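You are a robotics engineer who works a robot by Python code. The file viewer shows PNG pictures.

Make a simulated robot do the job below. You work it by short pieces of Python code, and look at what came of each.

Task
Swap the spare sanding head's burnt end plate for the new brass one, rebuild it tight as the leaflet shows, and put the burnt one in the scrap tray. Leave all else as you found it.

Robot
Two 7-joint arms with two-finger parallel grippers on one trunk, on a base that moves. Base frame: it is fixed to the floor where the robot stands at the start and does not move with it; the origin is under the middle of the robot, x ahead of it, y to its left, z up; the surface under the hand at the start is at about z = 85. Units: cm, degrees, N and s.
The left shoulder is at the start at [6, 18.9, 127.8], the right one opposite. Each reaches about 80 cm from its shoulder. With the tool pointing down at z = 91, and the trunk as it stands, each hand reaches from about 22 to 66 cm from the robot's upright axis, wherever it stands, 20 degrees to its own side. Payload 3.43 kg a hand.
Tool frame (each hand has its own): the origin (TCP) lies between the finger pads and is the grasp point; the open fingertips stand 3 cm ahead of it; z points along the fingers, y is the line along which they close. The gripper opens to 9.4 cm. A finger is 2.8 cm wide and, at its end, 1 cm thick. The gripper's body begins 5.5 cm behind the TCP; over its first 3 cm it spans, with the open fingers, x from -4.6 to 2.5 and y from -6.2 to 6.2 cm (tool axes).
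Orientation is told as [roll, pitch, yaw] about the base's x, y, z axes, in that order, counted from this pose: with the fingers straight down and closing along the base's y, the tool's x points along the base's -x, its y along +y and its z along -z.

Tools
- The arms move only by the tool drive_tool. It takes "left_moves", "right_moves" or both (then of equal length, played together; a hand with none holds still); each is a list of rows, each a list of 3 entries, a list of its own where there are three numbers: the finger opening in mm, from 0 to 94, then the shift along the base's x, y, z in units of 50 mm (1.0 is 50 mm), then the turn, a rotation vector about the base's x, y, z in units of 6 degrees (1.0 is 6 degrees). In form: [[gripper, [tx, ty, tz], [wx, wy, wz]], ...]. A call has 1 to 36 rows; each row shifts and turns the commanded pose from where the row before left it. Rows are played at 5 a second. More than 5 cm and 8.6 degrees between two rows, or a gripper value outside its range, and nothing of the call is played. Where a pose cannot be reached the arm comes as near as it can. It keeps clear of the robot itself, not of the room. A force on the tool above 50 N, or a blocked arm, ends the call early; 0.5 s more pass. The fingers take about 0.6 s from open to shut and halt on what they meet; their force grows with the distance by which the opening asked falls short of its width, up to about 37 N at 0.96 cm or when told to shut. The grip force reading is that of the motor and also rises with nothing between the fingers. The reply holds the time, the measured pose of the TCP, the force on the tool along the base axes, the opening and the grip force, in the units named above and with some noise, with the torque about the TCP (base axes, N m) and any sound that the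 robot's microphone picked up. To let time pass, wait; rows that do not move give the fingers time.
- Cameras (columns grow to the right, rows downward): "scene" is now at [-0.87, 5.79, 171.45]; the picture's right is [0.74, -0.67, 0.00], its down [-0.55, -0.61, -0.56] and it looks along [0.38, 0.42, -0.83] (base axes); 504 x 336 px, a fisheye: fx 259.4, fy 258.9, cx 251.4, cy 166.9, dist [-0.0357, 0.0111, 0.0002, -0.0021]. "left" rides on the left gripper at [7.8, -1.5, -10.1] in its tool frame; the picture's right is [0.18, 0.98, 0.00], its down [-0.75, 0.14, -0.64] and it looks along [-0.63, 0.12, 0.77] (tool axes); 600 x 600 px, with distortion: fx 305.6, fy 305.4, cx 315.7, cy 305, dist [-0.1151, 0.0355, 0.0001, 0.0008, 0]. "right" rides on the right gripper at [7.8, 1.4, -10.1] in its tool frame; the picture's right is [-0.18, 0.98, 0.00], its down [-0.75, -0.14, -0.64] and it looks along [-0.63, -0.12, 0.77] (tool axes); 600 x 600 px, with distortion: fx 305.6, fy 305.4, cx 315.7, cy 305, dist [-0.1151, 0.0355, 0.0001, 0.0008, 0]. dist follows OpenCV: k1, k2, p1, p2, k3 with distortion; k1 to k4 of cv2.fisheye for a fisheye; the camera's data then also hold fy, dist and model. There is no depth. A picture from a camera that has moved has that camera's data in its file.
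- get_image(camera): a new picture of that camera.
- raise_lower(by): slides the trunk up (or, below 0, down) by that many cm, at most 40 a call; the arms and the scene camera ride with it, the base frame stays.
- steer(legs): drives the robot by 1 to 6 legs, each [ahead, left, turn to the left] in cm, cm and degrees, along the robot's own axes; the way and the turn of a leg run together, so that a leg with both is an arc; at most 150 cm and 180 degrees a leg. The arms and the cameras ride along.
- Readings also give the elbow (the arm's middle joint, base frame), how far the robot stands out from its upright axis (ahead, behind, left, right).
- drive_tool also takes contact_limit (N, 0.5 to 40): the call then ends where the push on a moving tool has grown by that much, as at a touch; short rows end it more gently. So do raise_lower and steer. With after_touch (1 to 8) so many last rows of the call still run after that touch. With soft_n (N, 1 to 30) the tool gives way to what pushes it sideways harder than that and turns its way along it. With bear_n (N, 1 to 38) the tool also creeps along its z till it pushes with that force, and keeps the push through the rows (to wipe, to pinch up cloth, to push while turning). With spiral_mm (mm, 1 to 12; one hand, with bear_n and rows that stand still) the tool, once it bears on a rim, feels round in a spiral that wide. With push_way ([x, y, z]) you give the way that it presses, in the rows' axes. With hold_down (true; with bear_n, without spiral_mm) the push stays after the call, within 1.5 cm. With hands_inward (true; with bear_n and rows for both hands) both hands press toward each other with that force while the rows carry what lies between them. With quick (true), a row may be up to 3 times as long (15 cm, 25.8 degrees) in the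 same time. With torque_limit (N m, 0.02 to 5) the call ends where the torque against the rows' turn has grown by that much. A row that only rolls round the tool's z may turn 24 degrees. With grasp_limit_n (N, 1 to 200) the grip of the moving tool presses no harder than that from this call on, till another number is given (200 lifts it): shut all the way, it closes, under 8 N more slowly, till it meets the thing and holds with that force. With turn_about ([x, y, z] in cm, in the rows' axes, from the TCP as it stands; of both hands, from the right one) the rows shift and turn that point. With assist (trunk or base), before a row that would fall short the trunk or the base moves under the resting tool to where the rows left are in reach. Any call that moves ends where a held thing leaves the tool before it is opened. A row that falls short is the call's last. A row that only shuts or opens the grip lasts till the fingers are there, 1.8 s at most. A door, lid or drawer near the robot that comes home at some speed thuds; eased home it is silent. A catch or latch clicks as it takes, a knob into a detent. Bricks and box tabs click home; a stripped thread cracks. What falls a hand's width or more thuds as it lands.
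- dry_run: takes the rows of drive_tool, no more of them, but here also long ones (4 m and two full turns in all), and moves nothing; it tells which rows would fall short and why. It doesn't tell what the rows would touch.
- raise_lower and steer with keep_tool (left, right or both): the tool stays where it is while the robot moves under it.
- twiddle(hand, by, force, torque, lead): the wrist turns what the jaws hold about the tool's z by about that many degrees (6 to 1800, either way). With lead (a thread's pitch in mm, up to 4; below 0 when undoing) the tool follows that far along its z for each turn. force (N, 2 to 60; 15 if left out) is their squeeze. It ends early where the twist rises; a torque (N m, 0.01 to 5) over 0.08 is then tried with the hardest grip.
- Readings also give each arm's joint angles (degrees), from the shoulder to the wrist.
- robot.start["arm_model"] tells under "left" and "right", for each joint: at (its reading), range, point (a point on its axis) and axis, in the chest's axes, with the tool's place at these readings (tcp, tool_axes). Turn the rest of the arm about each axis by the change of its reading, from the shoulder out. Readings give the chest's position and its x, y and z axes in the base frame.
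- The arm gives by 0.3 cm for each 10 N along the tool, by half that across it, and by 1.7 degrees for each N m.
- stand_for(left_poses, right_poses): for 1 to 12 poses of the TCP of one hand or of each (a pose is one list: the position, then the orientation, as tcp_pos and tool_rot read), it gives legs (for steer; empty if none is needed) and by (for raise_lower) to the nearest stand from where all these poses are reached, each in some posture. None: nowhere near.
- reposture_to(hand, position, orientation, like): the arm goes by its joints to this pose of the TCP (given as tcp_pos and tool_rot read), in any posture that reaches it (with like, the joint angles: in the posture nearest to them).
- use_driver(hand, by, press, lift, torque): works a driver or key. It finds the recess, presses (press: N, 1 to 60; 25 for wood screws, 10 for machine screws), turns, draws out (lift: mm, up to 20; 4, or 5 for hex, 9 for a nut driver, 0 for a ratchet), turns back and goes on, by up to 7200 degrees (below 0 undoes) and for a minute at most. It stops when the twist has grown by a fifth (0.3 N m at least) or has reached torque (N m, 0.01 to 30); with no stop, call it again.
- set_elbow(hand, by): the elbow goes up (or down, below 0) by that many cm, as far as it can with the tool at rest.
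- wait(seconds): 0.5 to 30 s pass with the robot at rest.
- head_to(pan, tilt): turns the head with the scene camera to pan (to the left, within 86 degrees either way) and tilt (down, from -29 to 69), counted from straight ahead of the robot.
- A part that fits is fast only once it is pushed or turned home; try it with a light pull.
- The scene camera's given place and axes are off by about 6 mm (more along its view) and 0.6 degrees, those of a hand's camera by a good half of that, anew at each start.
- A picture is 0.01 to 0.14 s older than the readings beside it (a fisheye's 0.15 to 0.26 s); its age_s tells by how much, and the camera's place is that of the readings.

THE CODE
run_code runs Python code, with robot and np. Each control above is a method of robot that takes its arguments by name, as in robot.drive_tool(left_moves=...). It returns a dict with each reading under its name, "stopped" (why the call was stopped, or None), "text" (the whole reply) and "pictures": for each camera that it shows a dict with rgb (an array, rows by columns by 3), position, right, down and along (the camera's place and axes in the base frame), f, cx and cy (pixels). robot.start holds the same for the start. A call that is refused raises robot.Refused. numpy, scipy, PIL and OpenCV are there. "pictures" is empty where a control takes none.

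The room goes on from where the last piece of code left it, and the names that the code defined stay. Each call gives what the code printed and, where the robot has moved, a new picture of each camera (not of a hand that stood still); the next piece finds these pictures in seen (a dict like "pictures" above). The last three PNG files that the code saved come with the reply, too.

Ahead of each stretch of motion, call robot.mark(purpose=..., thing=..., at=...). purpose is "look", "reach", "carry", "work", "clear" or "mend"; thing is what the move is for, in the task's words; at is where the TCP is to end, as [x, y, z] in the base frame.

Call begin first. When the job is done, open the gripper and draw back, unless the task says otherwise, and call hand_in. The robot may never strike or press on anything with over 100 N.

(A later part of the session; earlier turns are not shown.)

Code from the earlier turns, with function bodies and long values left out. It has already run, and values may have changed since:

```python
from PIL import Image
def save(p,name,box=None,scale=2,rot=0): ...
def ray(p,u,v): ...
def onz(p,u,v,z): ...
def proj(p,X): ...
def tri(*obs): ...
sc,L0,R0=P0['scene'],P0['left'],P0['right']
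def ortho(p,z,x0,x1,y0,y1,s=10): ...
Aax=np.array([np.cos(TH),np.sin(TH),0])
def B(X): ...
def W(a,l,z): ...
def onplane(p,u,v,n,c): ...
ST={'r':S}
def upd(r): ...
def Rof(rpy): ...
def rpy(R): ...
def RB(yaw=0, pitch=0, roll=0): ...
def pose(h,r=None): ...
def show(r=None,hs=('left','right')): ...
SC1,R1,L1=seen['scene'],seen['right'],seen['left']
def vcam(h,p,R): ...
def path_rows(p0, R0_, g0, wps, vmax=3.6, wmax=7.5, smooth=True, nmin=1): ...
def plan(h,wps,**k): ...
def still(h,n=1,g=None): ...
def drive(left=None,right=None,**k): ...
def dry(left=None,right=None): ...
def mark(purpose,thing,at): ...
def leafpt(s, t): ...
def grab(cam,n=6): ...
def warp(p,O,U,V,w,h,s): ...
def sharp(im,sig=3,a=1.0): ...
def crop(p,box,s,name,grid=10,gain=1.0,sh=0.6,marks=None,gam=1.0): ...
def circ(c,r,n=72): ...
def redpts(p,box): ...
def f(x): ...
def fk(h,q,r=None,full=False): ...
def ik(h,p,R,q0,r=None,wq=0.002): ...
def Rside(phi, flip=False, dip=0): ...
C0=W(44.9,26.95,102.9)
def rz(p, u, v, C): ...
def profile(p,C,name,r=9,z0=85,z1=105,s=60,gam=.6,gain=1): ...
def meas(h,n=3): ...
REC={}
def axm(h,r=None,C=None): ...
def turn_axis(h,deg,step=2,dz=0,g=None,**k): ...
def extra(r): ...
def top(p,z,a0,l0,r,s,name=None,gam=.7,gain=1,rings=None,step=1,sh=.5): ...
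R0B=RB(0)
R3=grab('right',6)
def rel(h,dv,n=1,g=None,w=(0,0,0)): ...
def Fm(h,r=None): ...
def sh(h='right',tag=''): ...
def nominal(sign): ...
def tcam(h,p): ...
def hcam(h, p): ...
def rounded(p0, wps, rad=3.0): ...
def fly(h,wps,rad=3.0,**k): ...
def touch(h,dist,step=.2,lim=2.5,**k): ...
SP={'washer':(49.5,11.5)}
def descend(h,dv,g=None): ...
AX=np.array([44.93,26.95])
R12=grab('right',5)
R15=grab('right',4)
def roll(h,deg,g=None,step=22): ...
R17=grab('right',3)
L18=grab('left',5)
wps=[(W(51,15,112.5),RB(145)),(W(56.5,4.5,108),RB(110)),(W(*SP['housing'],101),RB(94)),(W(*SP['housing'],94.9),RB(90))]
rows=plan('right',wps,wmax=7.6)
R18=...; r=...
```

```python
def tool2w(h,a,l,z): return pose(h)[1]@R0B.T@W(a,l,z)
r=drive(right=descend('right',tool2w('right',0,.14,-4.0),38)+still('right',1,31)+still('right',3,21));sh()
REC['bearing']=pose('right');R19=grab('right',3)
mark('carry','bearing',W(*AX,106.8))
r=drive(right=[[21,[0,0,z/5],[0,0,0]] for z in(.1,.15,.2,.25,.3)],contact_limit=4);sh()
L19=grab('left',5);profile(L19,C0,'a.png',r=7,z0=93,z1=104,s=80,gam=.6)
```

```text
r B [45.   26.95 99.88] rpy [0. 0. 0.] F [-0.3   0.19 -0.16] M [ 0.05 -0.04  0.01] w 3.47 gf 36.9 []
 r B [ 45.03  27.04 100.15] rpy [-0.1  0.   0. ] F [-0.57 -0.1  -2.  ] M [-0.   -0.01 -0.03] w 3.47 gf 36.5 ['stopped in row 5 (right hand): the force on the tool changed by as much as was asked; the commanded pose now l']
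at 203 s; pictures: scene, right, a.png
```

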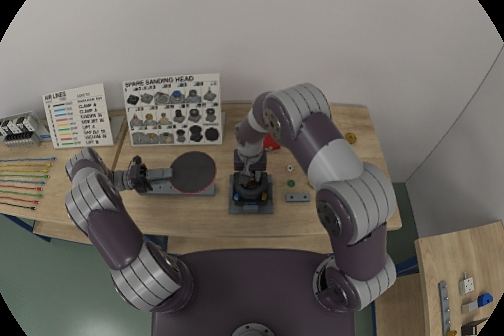

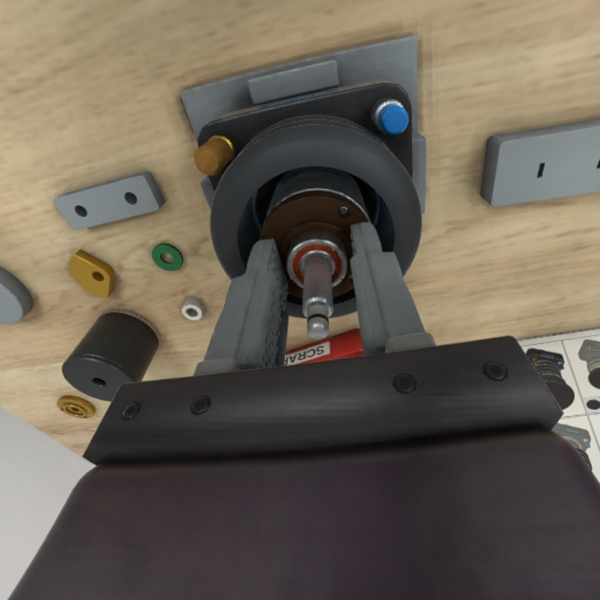

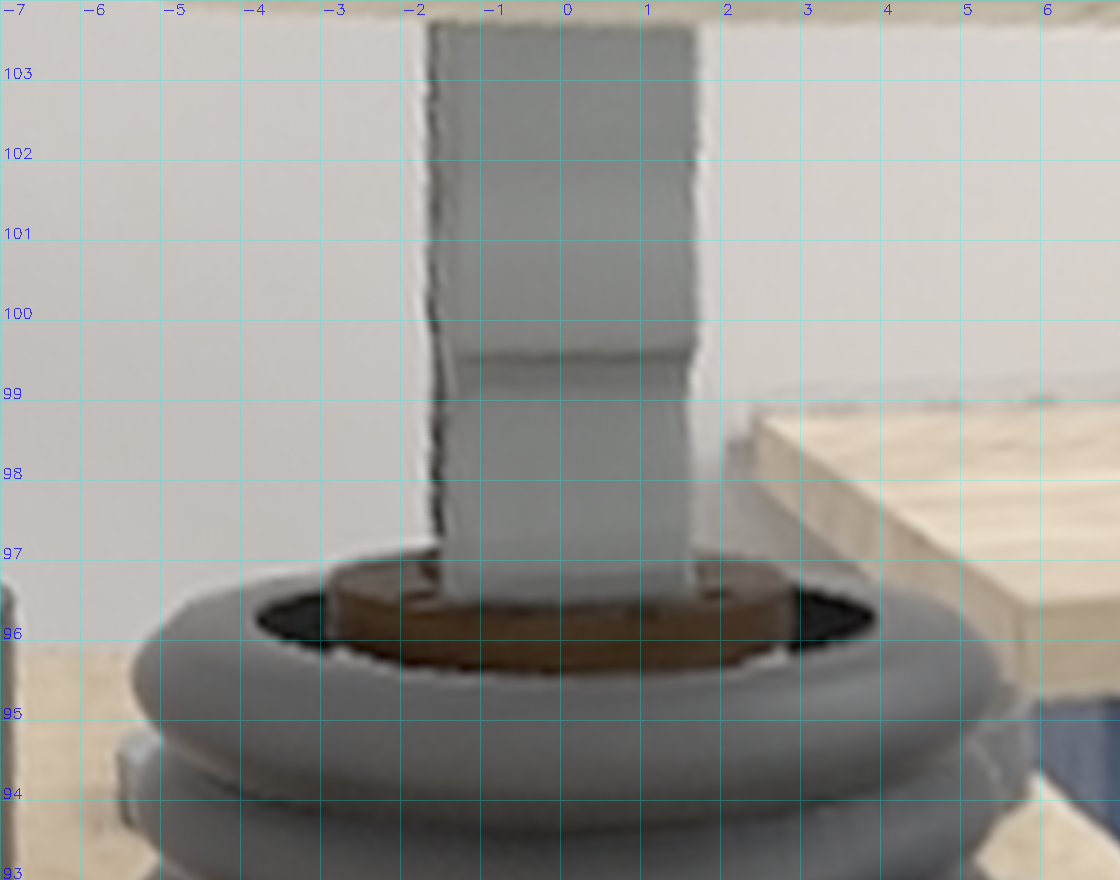

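```python
R20=grab('right',5)
a=crop(R19,(250,160,390,350),5,None,10,gam=.55);b=crop(R20,(250,160,390,350),5,None,10,gam=.55)
Image.fromarray(np.hstack([a,b])).save('a.png')
r=upd(robot.wait(seconds=.5));sh()
```

```text
r B [ 45.02  27.04 100.16] rpy [-0.1  0.   0. ] F [ 0.24  0.04 -2.2 ] M [-0.01  0.01 -0.01] w 3.47 gf 36.0 []
at 203 s; pictures: scene, a.png
```

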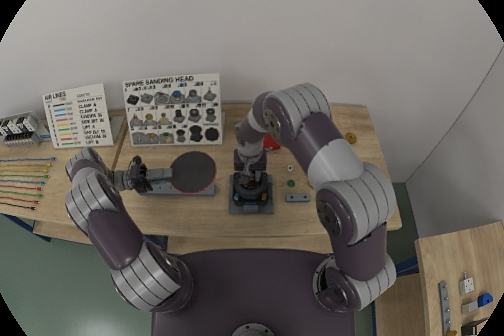

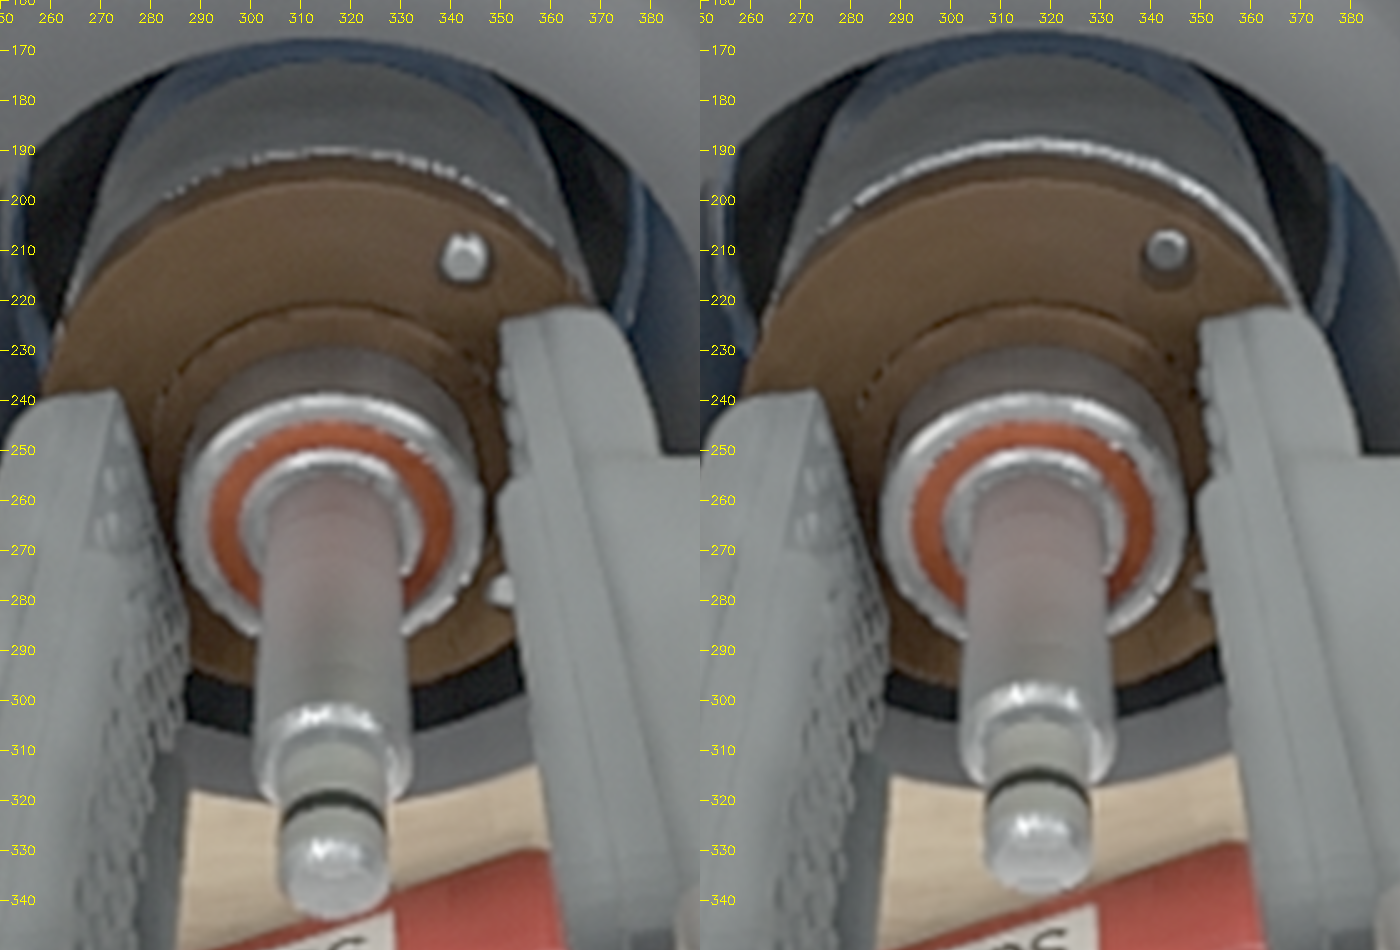

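```python
L20=grab('left',10);R21=grab('right',10)
a=crop(L20,(228,105,268,175),16,None,5,gam=.5,sh=.3);b=crop(L18,(228,105,268,175),16,None,5,gam=.5,sh=.3)
Image.fromarray(np.hstack([a,b])).save('a.png')
hc=hcam('right',R21)
ims=[top(hc,z,0,0,3.3,100,None,step=.5,gam=.5,rings=[(0,0,rr)]) for z,rr in((-2.8,1.75),(-3.1,2.95))]
Image.fromarray(np.hstack(ims)).save('b.png')
```

```text
at 203 s; pictures: a.png, b.png
```

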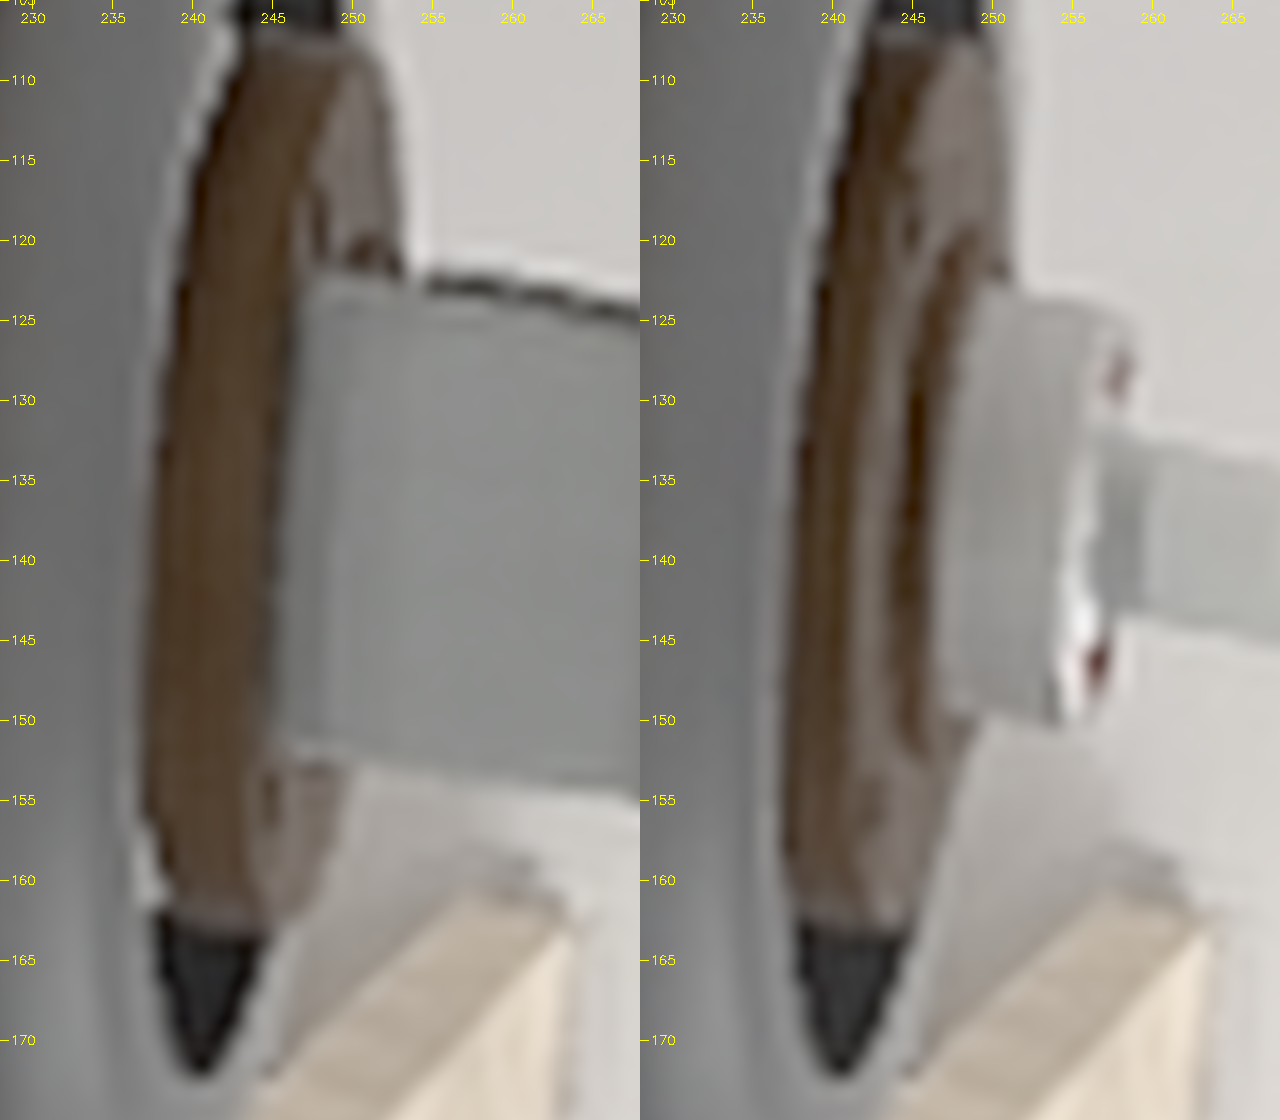

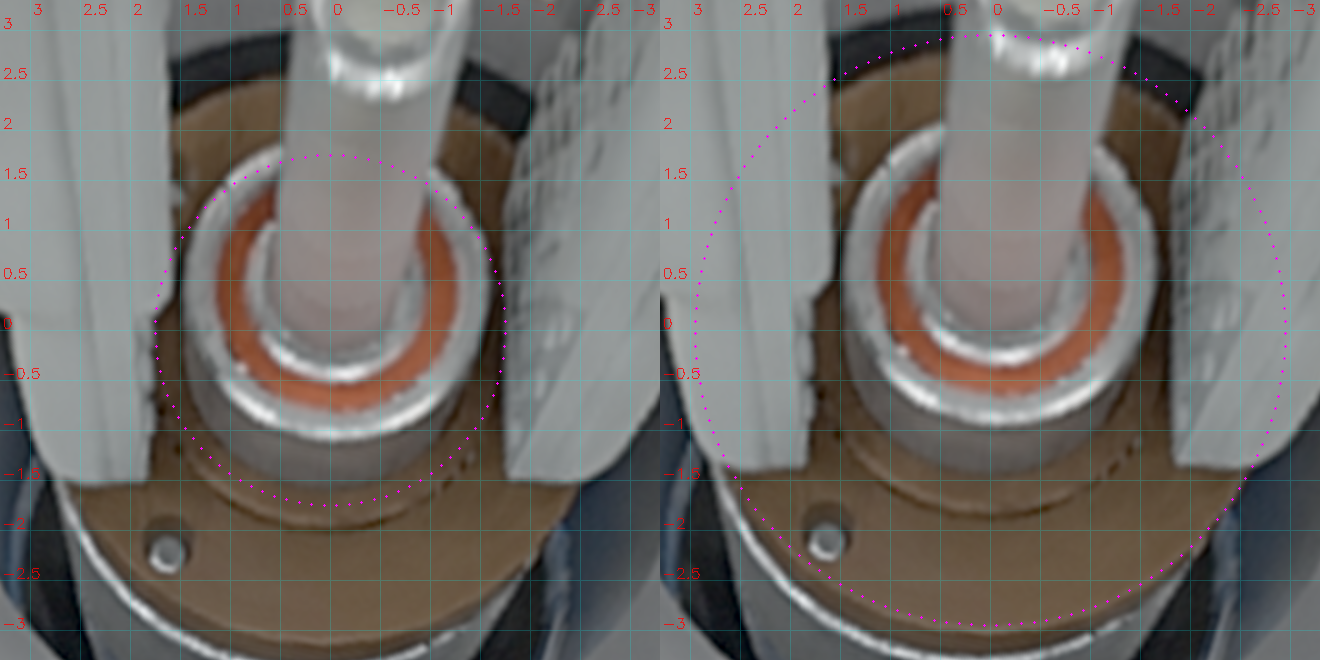

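```python
mark('mend','burnt end plate',W(*AX,99.7))
r=drive(right=rel('right',[0,0,-.28],1)+still('right',1,34)+still('right',1,39));sh()
r=touch('right',.5,step=.07,lim=2.5);sh()
r=drive(right=still('right',1,35)+still('right',3,29));sh()
REC['plate']=pose('right');R22=grab('right',6)
hc=hcam('right',R22)
ims=[top(hc,z,0,0,3.3,100,None,step=.5,gam=.5,rings=[(0,0,rr)]) for z,rr in((-2.72,1.8),(-3.0,2.95))]
Image.fromarray(np.hstack(ims)).save('b.png')
mark('carry','burnt end plate',W(*AX,107.5))
r=drive(right=rel('right',[0,0,1.4],7),contact_limit=6);sh()
L21=grab('left',5);profile(L21,C0,'a.png',r=7,z0=93,z1=104,s=80,gam=.6)
```

```text
r B [45.1  27.04 99.97] rpy [-0.2 -0.4  0.1] F [ 0.19  0.   -0.35] M [ 0.01 -0.   -0.01] w 3.95 gf 0.0 []
 r B [45.01 26.99 99.79] rpy [-0.1 -0.4  0.1] F [ 0.07  0.19 -0.1 ] M [-0.02 -0.02  0.  ] w 3.95 gf 0.1 ['stopped in row 5 (right hand): the force on the tool changed by as much as was asked; the commanded pose now l']
 r B [45.02 26.99 99.8 ] rpy [-0.3 -0.2  0.2] F [-0.09 -0.38  0.09] M [ 0.04  0.02 -0.01] w 3.53 gf 20.9 []
 r B [ 44.97  26.85 101.16] rpy [-0.3 -0.2  0.2] F [-0.39 -0.17 -2.  ] M [ 0.04 -0.    0.  ] w 3.51 gf 20.9 []
at 209 s; pictures: scene, right, b.png, a.png
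```

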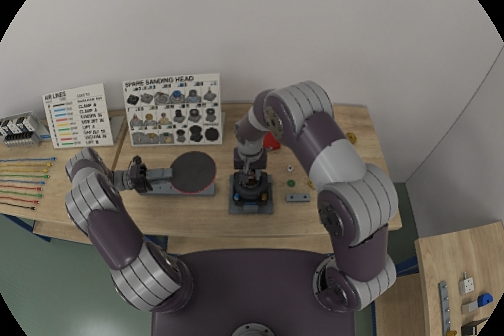

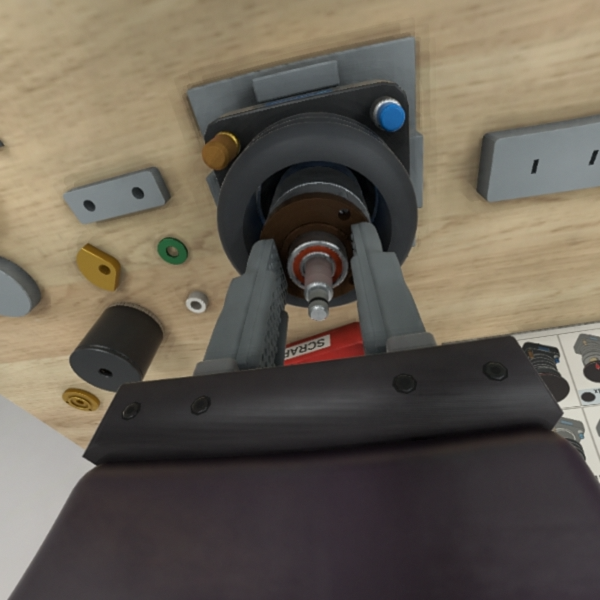

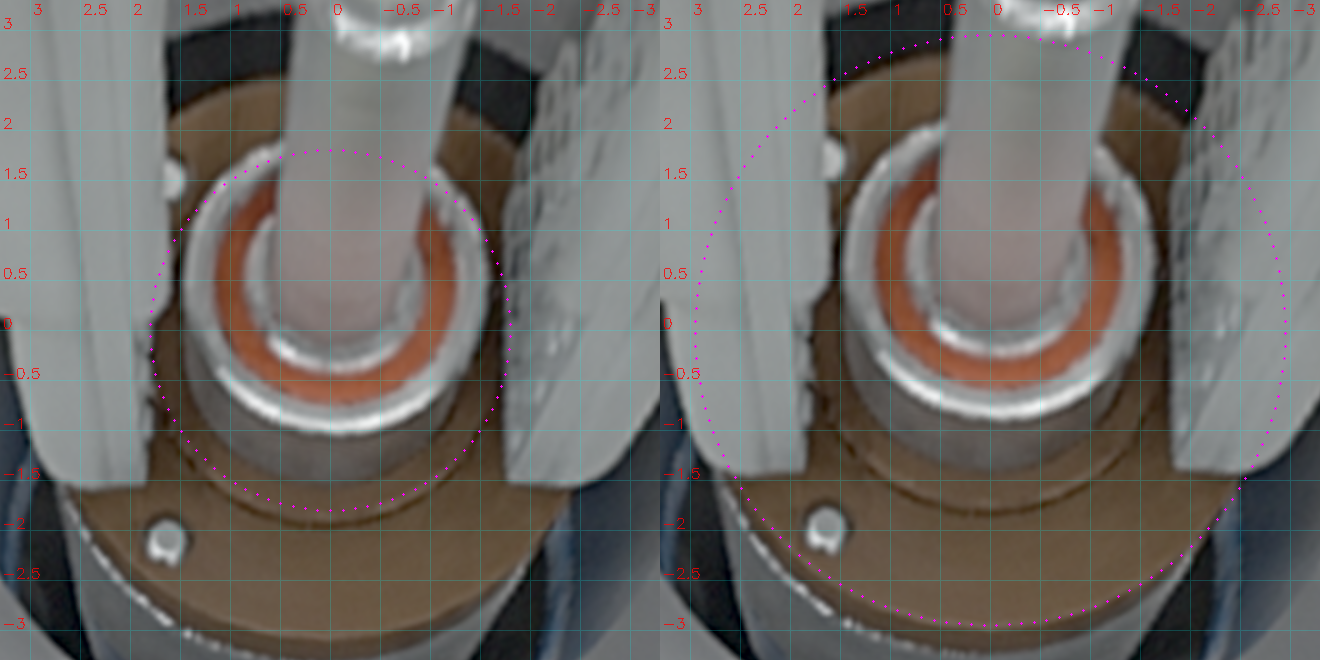

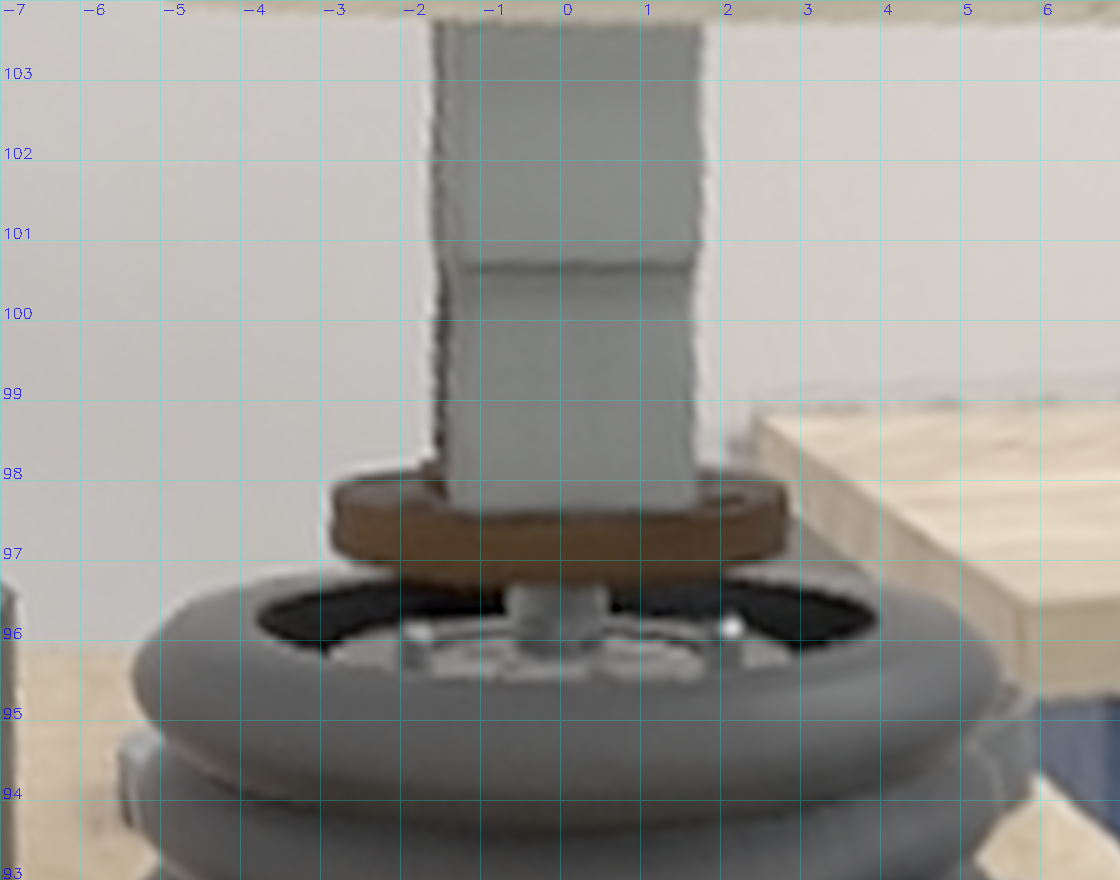

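```python
r=drive(right=rel('right',[0,0,6.3],13),contact_limit=5);sh()
SP['plate']=(42.5,0.2)
if not r['stopped']:
    mark('carry','burnt end plate',W(*SP['plate'],88.85))
    r=drive(right=fly('right',[(W(43,2,106.5),R0B),(W(*SP['plate'],89.5),R0B)],rad=9,vmax=2.8));sh()
    r=touch('right',1.2,lim=3);sh()
    R23=grab('right',4)
print('leg',B(onz(L1,309,146,0)),B(onz(L1,351,154,0)))
a_=B(onz(L1,309,146,0))[0]
for aa in(a_,a_-2,a_+2): print('shelf',B(onplane(L1,150,135,Aax,aa)),B(onplane(L1,280,153,Aax,aa)))
print('brass',B(tri((R0,394,341),(R3,98,376.5),(R12,60.5,389),(R15,45,394))[0]))
for z in (89,):
    print(robot.stand_for(right_poses=[[list(map(float,W(70.6,-17.4,z))),list(map(float,rpy(R0B)))]]) if 0 else '')
try: print(robot.stand_for(right_poses=[list(map(float,np.r_[W(70.6,-17.4,88.7),rpy(R0B)]))])['text'])
except Exception as e: print(e)
```

```text
r B [ 44.86  26.97 107.35] rpy [-0.3 -0.2  0.1] F [ 0.58  0.96 -1.8 ] M [0.04 0.01 0.  ] w 3.51 gf 20.6 []
 r B [42.52  0.23 89.64] rpy [ 0.2 -0.2 -0.4] F [ 0.13 -1.34 -1.6 ] M [ 0.04 -0.03 -0.01] w 3.51 gf 20.9 []
 r B [42.6   0.26 88.89] rpy [ 0.2 -0.2 -0.4] F [ 0.32 -0.01 -0.3 ] M [-0.01 -0.01 -0.05] w 3.51 gf 20.6 ['stopped in row 6 (right hand): the force on the tool changed by as much as was asked; the commanded pose now l']
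leg [36.18 79.46  0.  ] [36.06 95.59  0.  ]
shelf [36.18 29.97 21.68] [36.18 70.33 18.17]
shelf [34.18 33.71 29.64] [34.18 70.91 26.41]
shelf [38.18 26.22 13.71] [38.18 69.76  9.93]
brass [ 71.73 -17.69  85.47]

legs: [[7.5, -30.0, 0.0], [0.0, 0.0, 90.0]]
by: -10.0
at 218 s; pictures: scene, right
```

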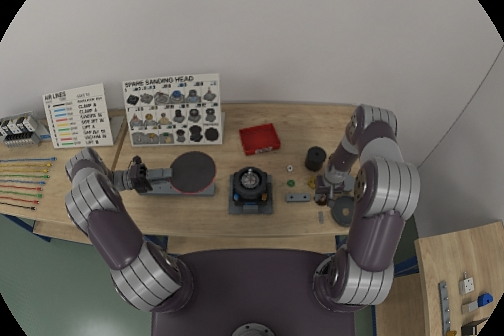

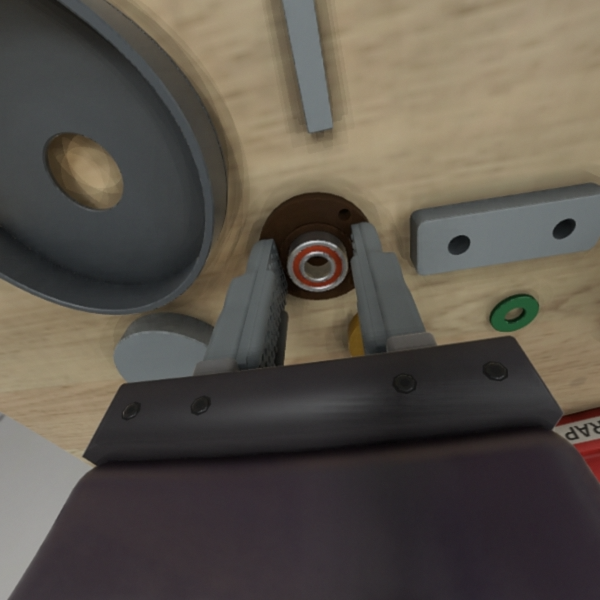

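```python
REC['plate_put']=pose('right')
BR=tri((R0,394,341),(sc,376.7,180),(R3,98,376.5),(R12,60.5,389),(R15,45,394),(R18,90,385))
print(B(BR[0]),BR[1],[B(onz(p,u,v,85.9)) for p,u,v in((R0,394,341),(R3,98,376.5),(R12,60.5,389),(R15,45,394))])
def fake(da,dl,dz=0):
    r=dict(ST['r']);r['chest position']=np.array(r['chest position'])+W(da,dl,dz);return r
for da,dl,dz in [(7,-22,0),(8,-24,0),(9,-24,0),(7,-20,-8),(7,-24,-8),(8,-18,-10),(6,-24,-12)]:
    for z in(88.8,95):
        q,e=ik('right',W(71.1,-17.6,z),R0B,[10,70,5,20,0,0,-10],r=fake(da,dl,dz));print(da,dl,dz,z,q.round(),round(e,2))
top(R0,85.9,71,-17.6,4.5,90,'a.png',gam=.9)
save(R17,'b.png',scale=1.6)
```

```text
[ 71.94 -18.01  85.28] [0.27, 0.31, 0.1, 0.15, 0.11, 0.01] [array([ 71.3 , -17.59,  85.9 ]), array([ 71.26, -16.96,  85.9 ]), array([ 71.38, -17.18,  85.9 ]), array([ 70.88, -16.66,  85.9 ])]
7 -22 0 88.8 [  3. 102. -12.  33.  -0.  55.  -3.] 0.62
7 -22 0 95 [  3.  90. -12.  46.  -0.  55.  -3.] 0.28
8 -24 0 88.8 [  1. 100. -10.  35.  -0.  55.  -1.] 0.06
8 -24 0 95 [ 1. 80.  7. 38. -0. 55. -1.] 0.0
9 -24 0 88.8 [ 1. 89.  7. 31. -0. 52. -1.] 0.0
9 -24 0 95 [ 1. 75. 13. 40. -0. 52. -1.] 0.0
7 -20 -8 88.8 [  5.  87. -12.  49.  -0.  55.  -5.] 0.36
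7 -20 -8 95 [  5.  77. -12.  58.  -0.  55.  -5.] 0.72
7 -24 -8 88.8 [  1.  87. -12.  49.  -0.  55.  -1.] 0.27
7 -24 -8 95 [  1.  77. -12.  58.  -0.  55.  -1.] 0.64
8 -18 -10 88.8 [  7.  82. -11.  53.  -0.  55.  -7.] 0.09
8 -18 -10 95 [  7.  73. -12.  62.  -0.  55.  -7.] 0.62
6 -24 -12 88.8 [  1.  81. -12.  53.  -0.  55.  -1.] 0.88
6 -24 -12 95 [  1.  72. -12.  61.  -0.  55.  -1.] 1.49
at 218 s; pictures: a.png, b.png
```

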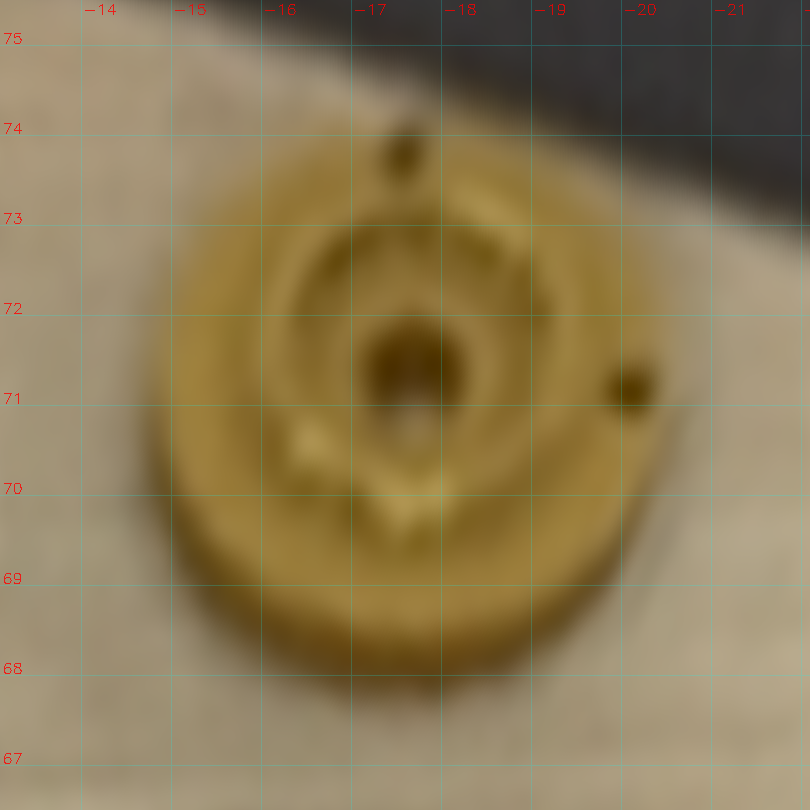

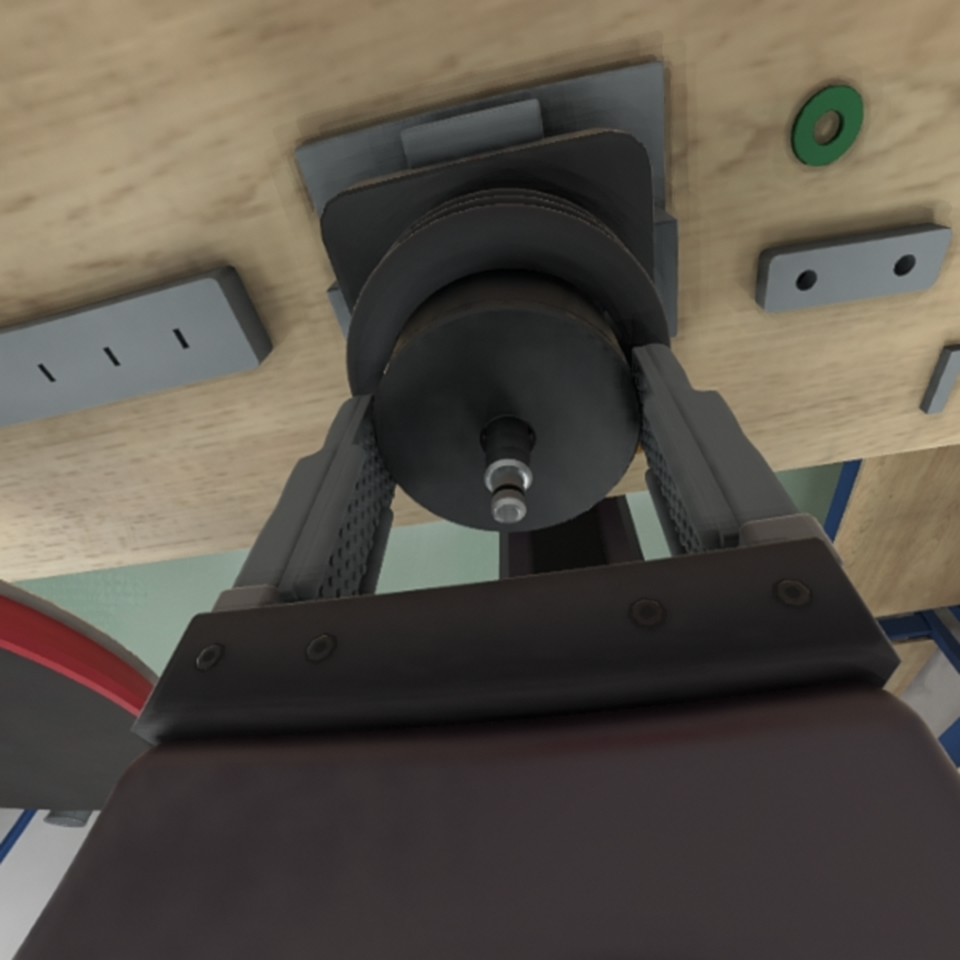

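```python
mark('clear','burnt end plate',W(*SP['plate'],93))
r=drive(right=still('right',1,39)+still('right',1,46))
wps=[(W(42.8,.3,93),RB(-8),46),(W(48,2,99.5),RB(-55),48),(W(59.5,5.4,99.5),RB(-136),48)]
rows=plan('right',wps,wmax=7.8);print(len(rows),dry(right=rows))
mark('reach','new brass end plate',W(71.3,-17.6,88.9))
r=drive(right=rows);sh()
r=upd(robot.steer(legs=[[9.5,-23,0]]));show();print(r['robot x, y, heading'],B(list(r['robot x, y, heading'][:2])+[0]))
R24=grab('right',5)
top(R24,85.9,71.3,-17.6,4.5,100,'a.png',gam=.9)
```

```text
19 every row is in reach
 r B [59.61  5.39 99.5 ] rpy [   0.    -0.1 -135.7] F [-0.54 -0.01 -0.8 ] M [0.01 0.03 0.02] w 4.71 gf 0.1 []
t 225.0 stopped: None
left B [ 51.24  30.78 104.55] rpy [  89.9    0.4 -173. ] F [ 0.19 -0.07 -1.4 ] M [0.17 0.01 0.01] w 1.8 gf 36.9 q [42.4, 65.7, 34.3, 57.5, -123.3, -102.7, -71.8]
right B [ 69.07 -17.65  99.26] rpy [   0.     0.  -135.7] F [ 0.32 -0.55  0.8 ] M [0.   0.01 0.02] w 4.71 gf 0.0 q [2.1, 60.4, 17.7, 54.3, 0.0, 47.5, 133.4]
[8.76, 6.68, 20.4] [10.57  3.12  0.  ]
at 225 s; pictures: scene, right, left, a.png
```

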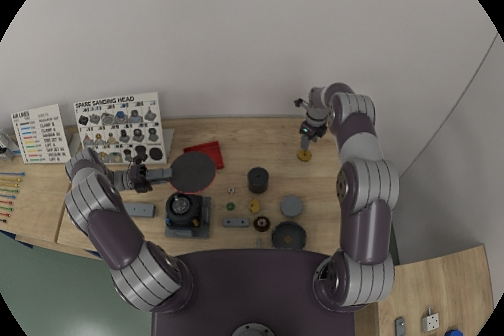

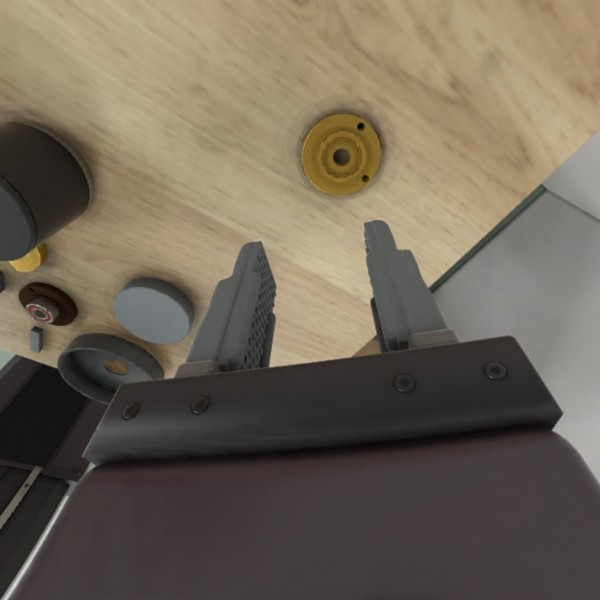

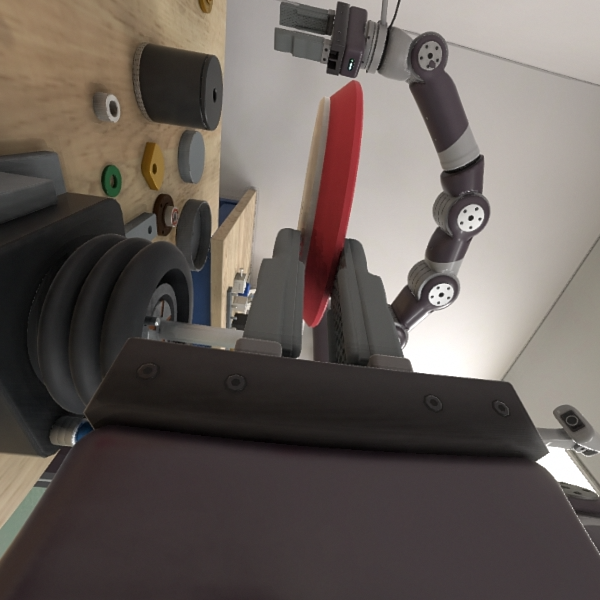

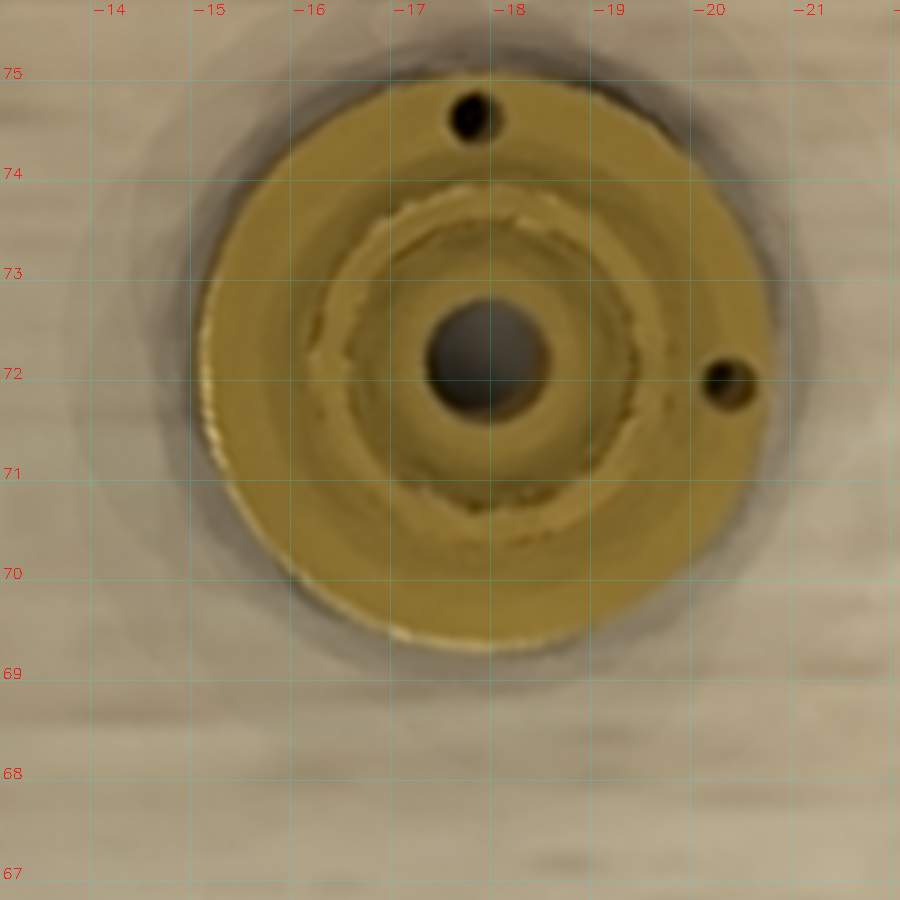

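```python
Rb=RB(-136.5)
print(dry(right=plan('right',[(W(72.19,-17.97,92),Rb,46),(W(72.19,-17.97,88.7),Rb,46)])))
for z in(92,88.8): print(ik('right',W(72.19,-17.97,z),Rb,ST['r']['right_joint angles']))
```

```text
every row is in reach
(array([  2.11,  84.73,   6.51,  34.87,  -0.11,  53.75, 134.31]), np.float64(0.0019524174772654146))
(array([  2.11,  94.29,   0.89,  29.67,  -0.11,  55.  , 134.3 ]), np.float64(0.004305034017399259))
at 225 s; pictures: scene
```

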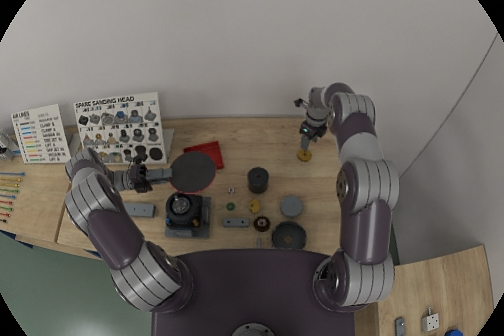

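```python
mark('reach','new brass end plate',W(72.19,-17.97,88.9))
r=drive(right=fly('right',[(W(72.1,-17.97,94.5),Rb,46),(W(72.19,-17.97,90.3),Rb,46)],vmax=2.5));sh()
R25=grab('right',6)
top(hcam('right',R25),85.87-pose('right')[0][2],0,0,3.5,140,'a.png',step=.5,gam=.9,rings=[(0,0,2.9),(1.86,1.61,.27),(-1.86,1.61,.27)])
```

```text
r B [ 72.34 -17.95  90.54] rpy [   0.2   -0.1 -136.6] F [-0.16 -0.15  0.5 ] M [ 0.01  0.03 -0.02] w 4.71 gf 0.1 []
at 227 s; pictures: scene, right, a.png
```

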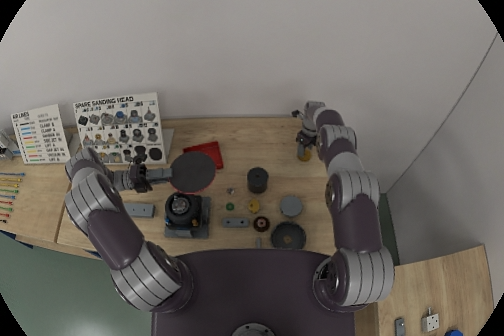

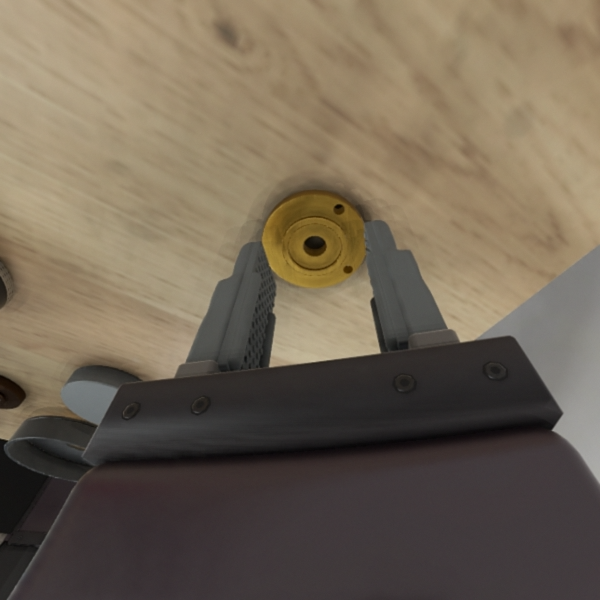

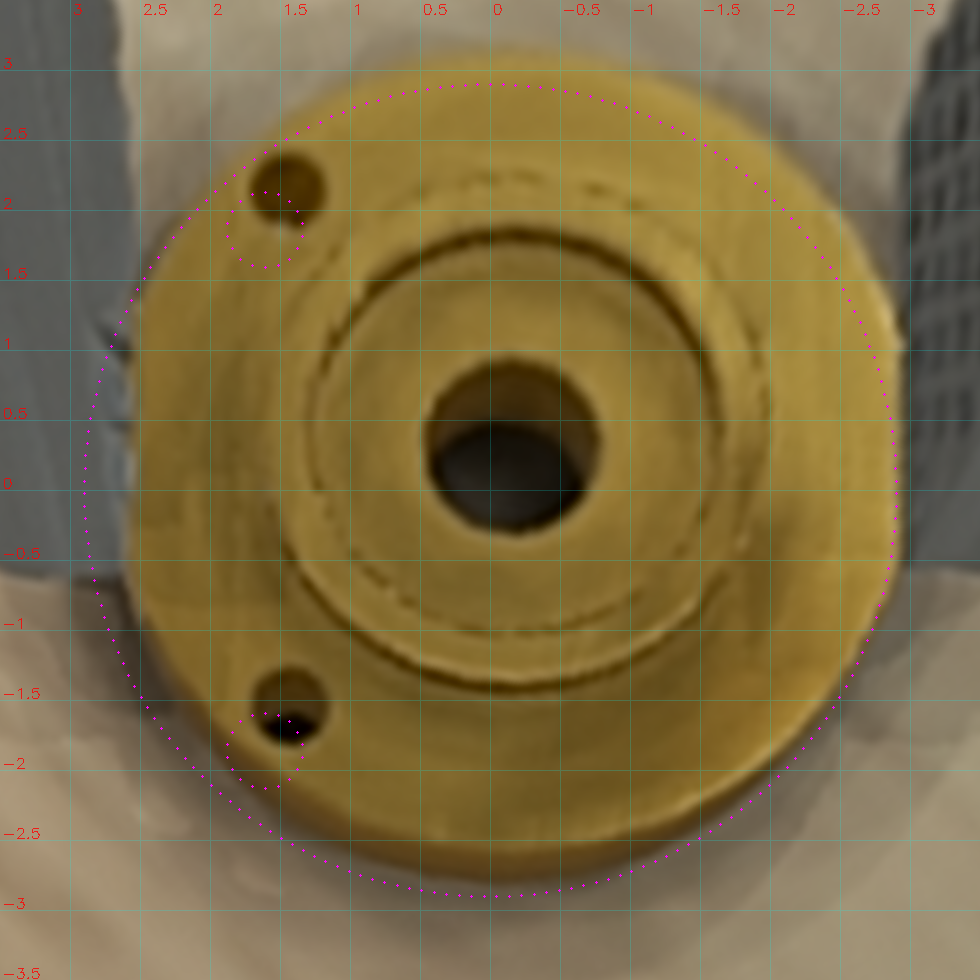

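```python
r=drive(right=rel('right',tool2w('right',.3,-.16,-.95),2,g=43)+rel('right',[0,0,-1.0],9,g=43),contact_limit=2.5);sh()
if r['stopped']:
    r=drive(right=still('right',1,38)+still('right',1,34)+still('right',3,29));sh()
    R26=grab('right',6)
    a=top(hcam('right',R26),-3.0,0,0,3.3,100,None,step=.5,gam=.9,rings=[(0,0,2.9),(1.86,1.61,.27),(-1.86,1.61,.27)])
    b=top(hcam('right',R23),-3.0,0,0,3.3,100,None,step=.5,gam=.5,rings=[(0,0,2.9),(1.86,1.61,.27),(-1.86,1.61,.27)])
    Image.fromarray(np.hstack([a,b])).save('a.png')
```

```text
r B [ 71.75 -18.05  88.87] rpy [   0.1   -0.2 -136.6] F [ 0.82 -0.1   0.7 ] M [ 0.03 -0.    0.03] w 4.3 gf 0.0 ['stopped in row 11 (right hand): the force on the tool changed by as much as was asked; the commanded pose now ']
 r B [ 71.89 -18.01  88.86] rpy [   0.    -0.5 -136.6] F [0.22 0.32 0.38] M [ 0.   -0.04 -0.01] w 3.52 gf 23.7 []
at 231 s; pictures: scene, right, a.png
```

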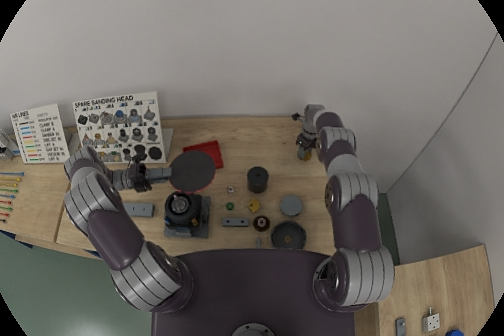

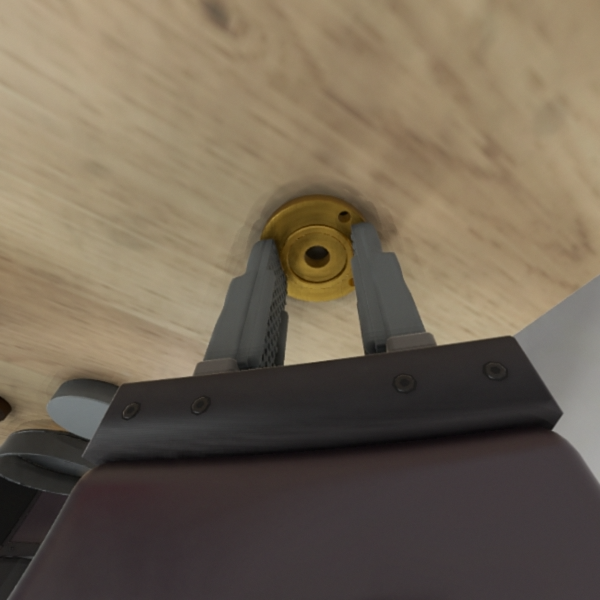

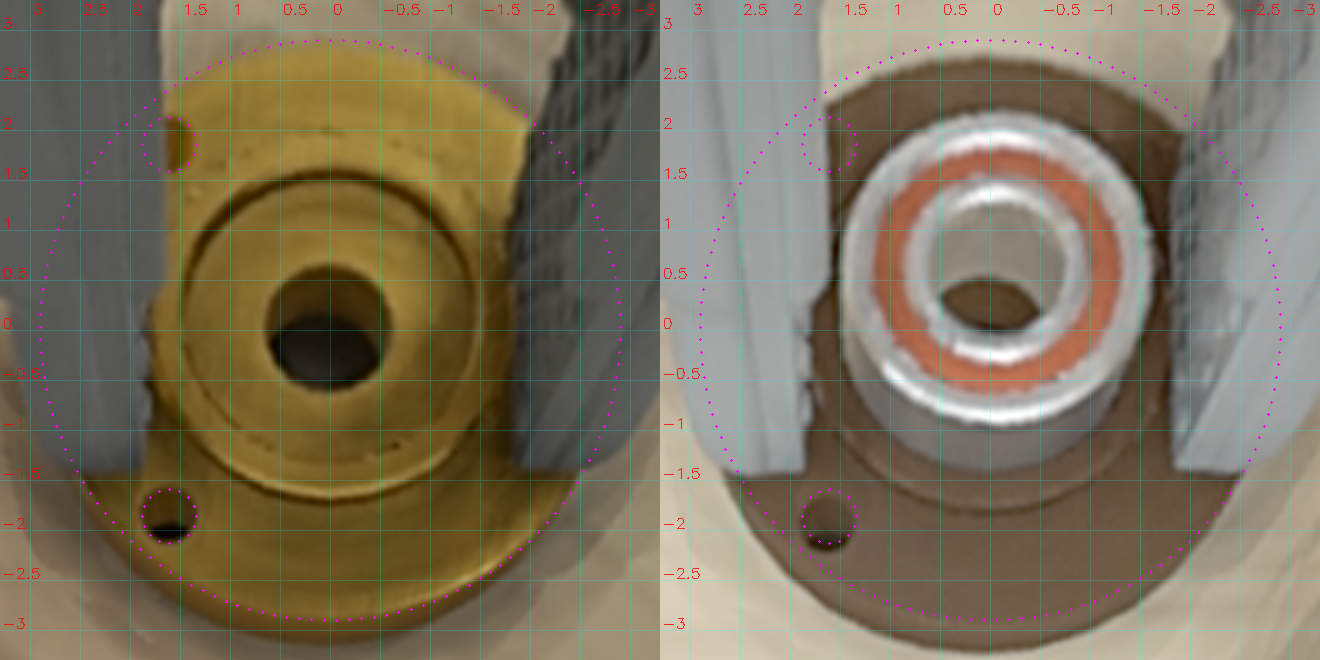

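```python
mark('carry','new brass end plate',W(*AX,99.8))
wps=[(W(71.6,-17.9,91),RB(-135)),(W(67,-15,99),RB(-105)),(W(55,-4,108.5),RB(-45)),(W(45,4,109),R0B)]
rows=plan('right',wps,wmax=7.3);print(len(rows),dry(right=rows))
r=drive(right=rows);sh()
if r['right_grip_width']>3.4:
    r=upd(robot.steer(legs=[[0,23,0]]));show()
    R27=grab('right',8)
    hc=hcam('right',R27);z=pose('right')[0][2]
    top(hc,96.45-z,0,0,5,100,'a.png',step=.5,gam=.7,rings=[(1.86,1.61,.2),(-1.86,1.61,.2)])
```

```text
21 every row is in reach
 r B [ 44.89   4.06 108.96] rpy [-0.1  0.5  0.1] F [ 0.69 -0.16 -1.5 ] M [-0.02 -0.02  0.  ] w 3.52 gf 23.3 []
t 238.5 stopped: None
left B [ 51.26  53.99 104.49] rpy [  90.     0.4 -172.9] F [ 0.02 -0.22 -2.  ] M [ 0.18  0.05 -0.03] w 1.8 gf 37.2 q [42.3, 64.6, 34.6, 58.3, -123.1, -102.7, -71.7]
right B [ 45.    27.   109.07] rpy [-0.1  0.5  0.1] F [-0.65 -0.29 -2.7 ] M [ 0.01 -0.   -0.02] w 3.52 gf 23.6 q [-34.4, 15.7, 29.9, 105.1, 0.6, 29.6, 33.8]
at 238 s; pictures: scene, right, left, a.png
```

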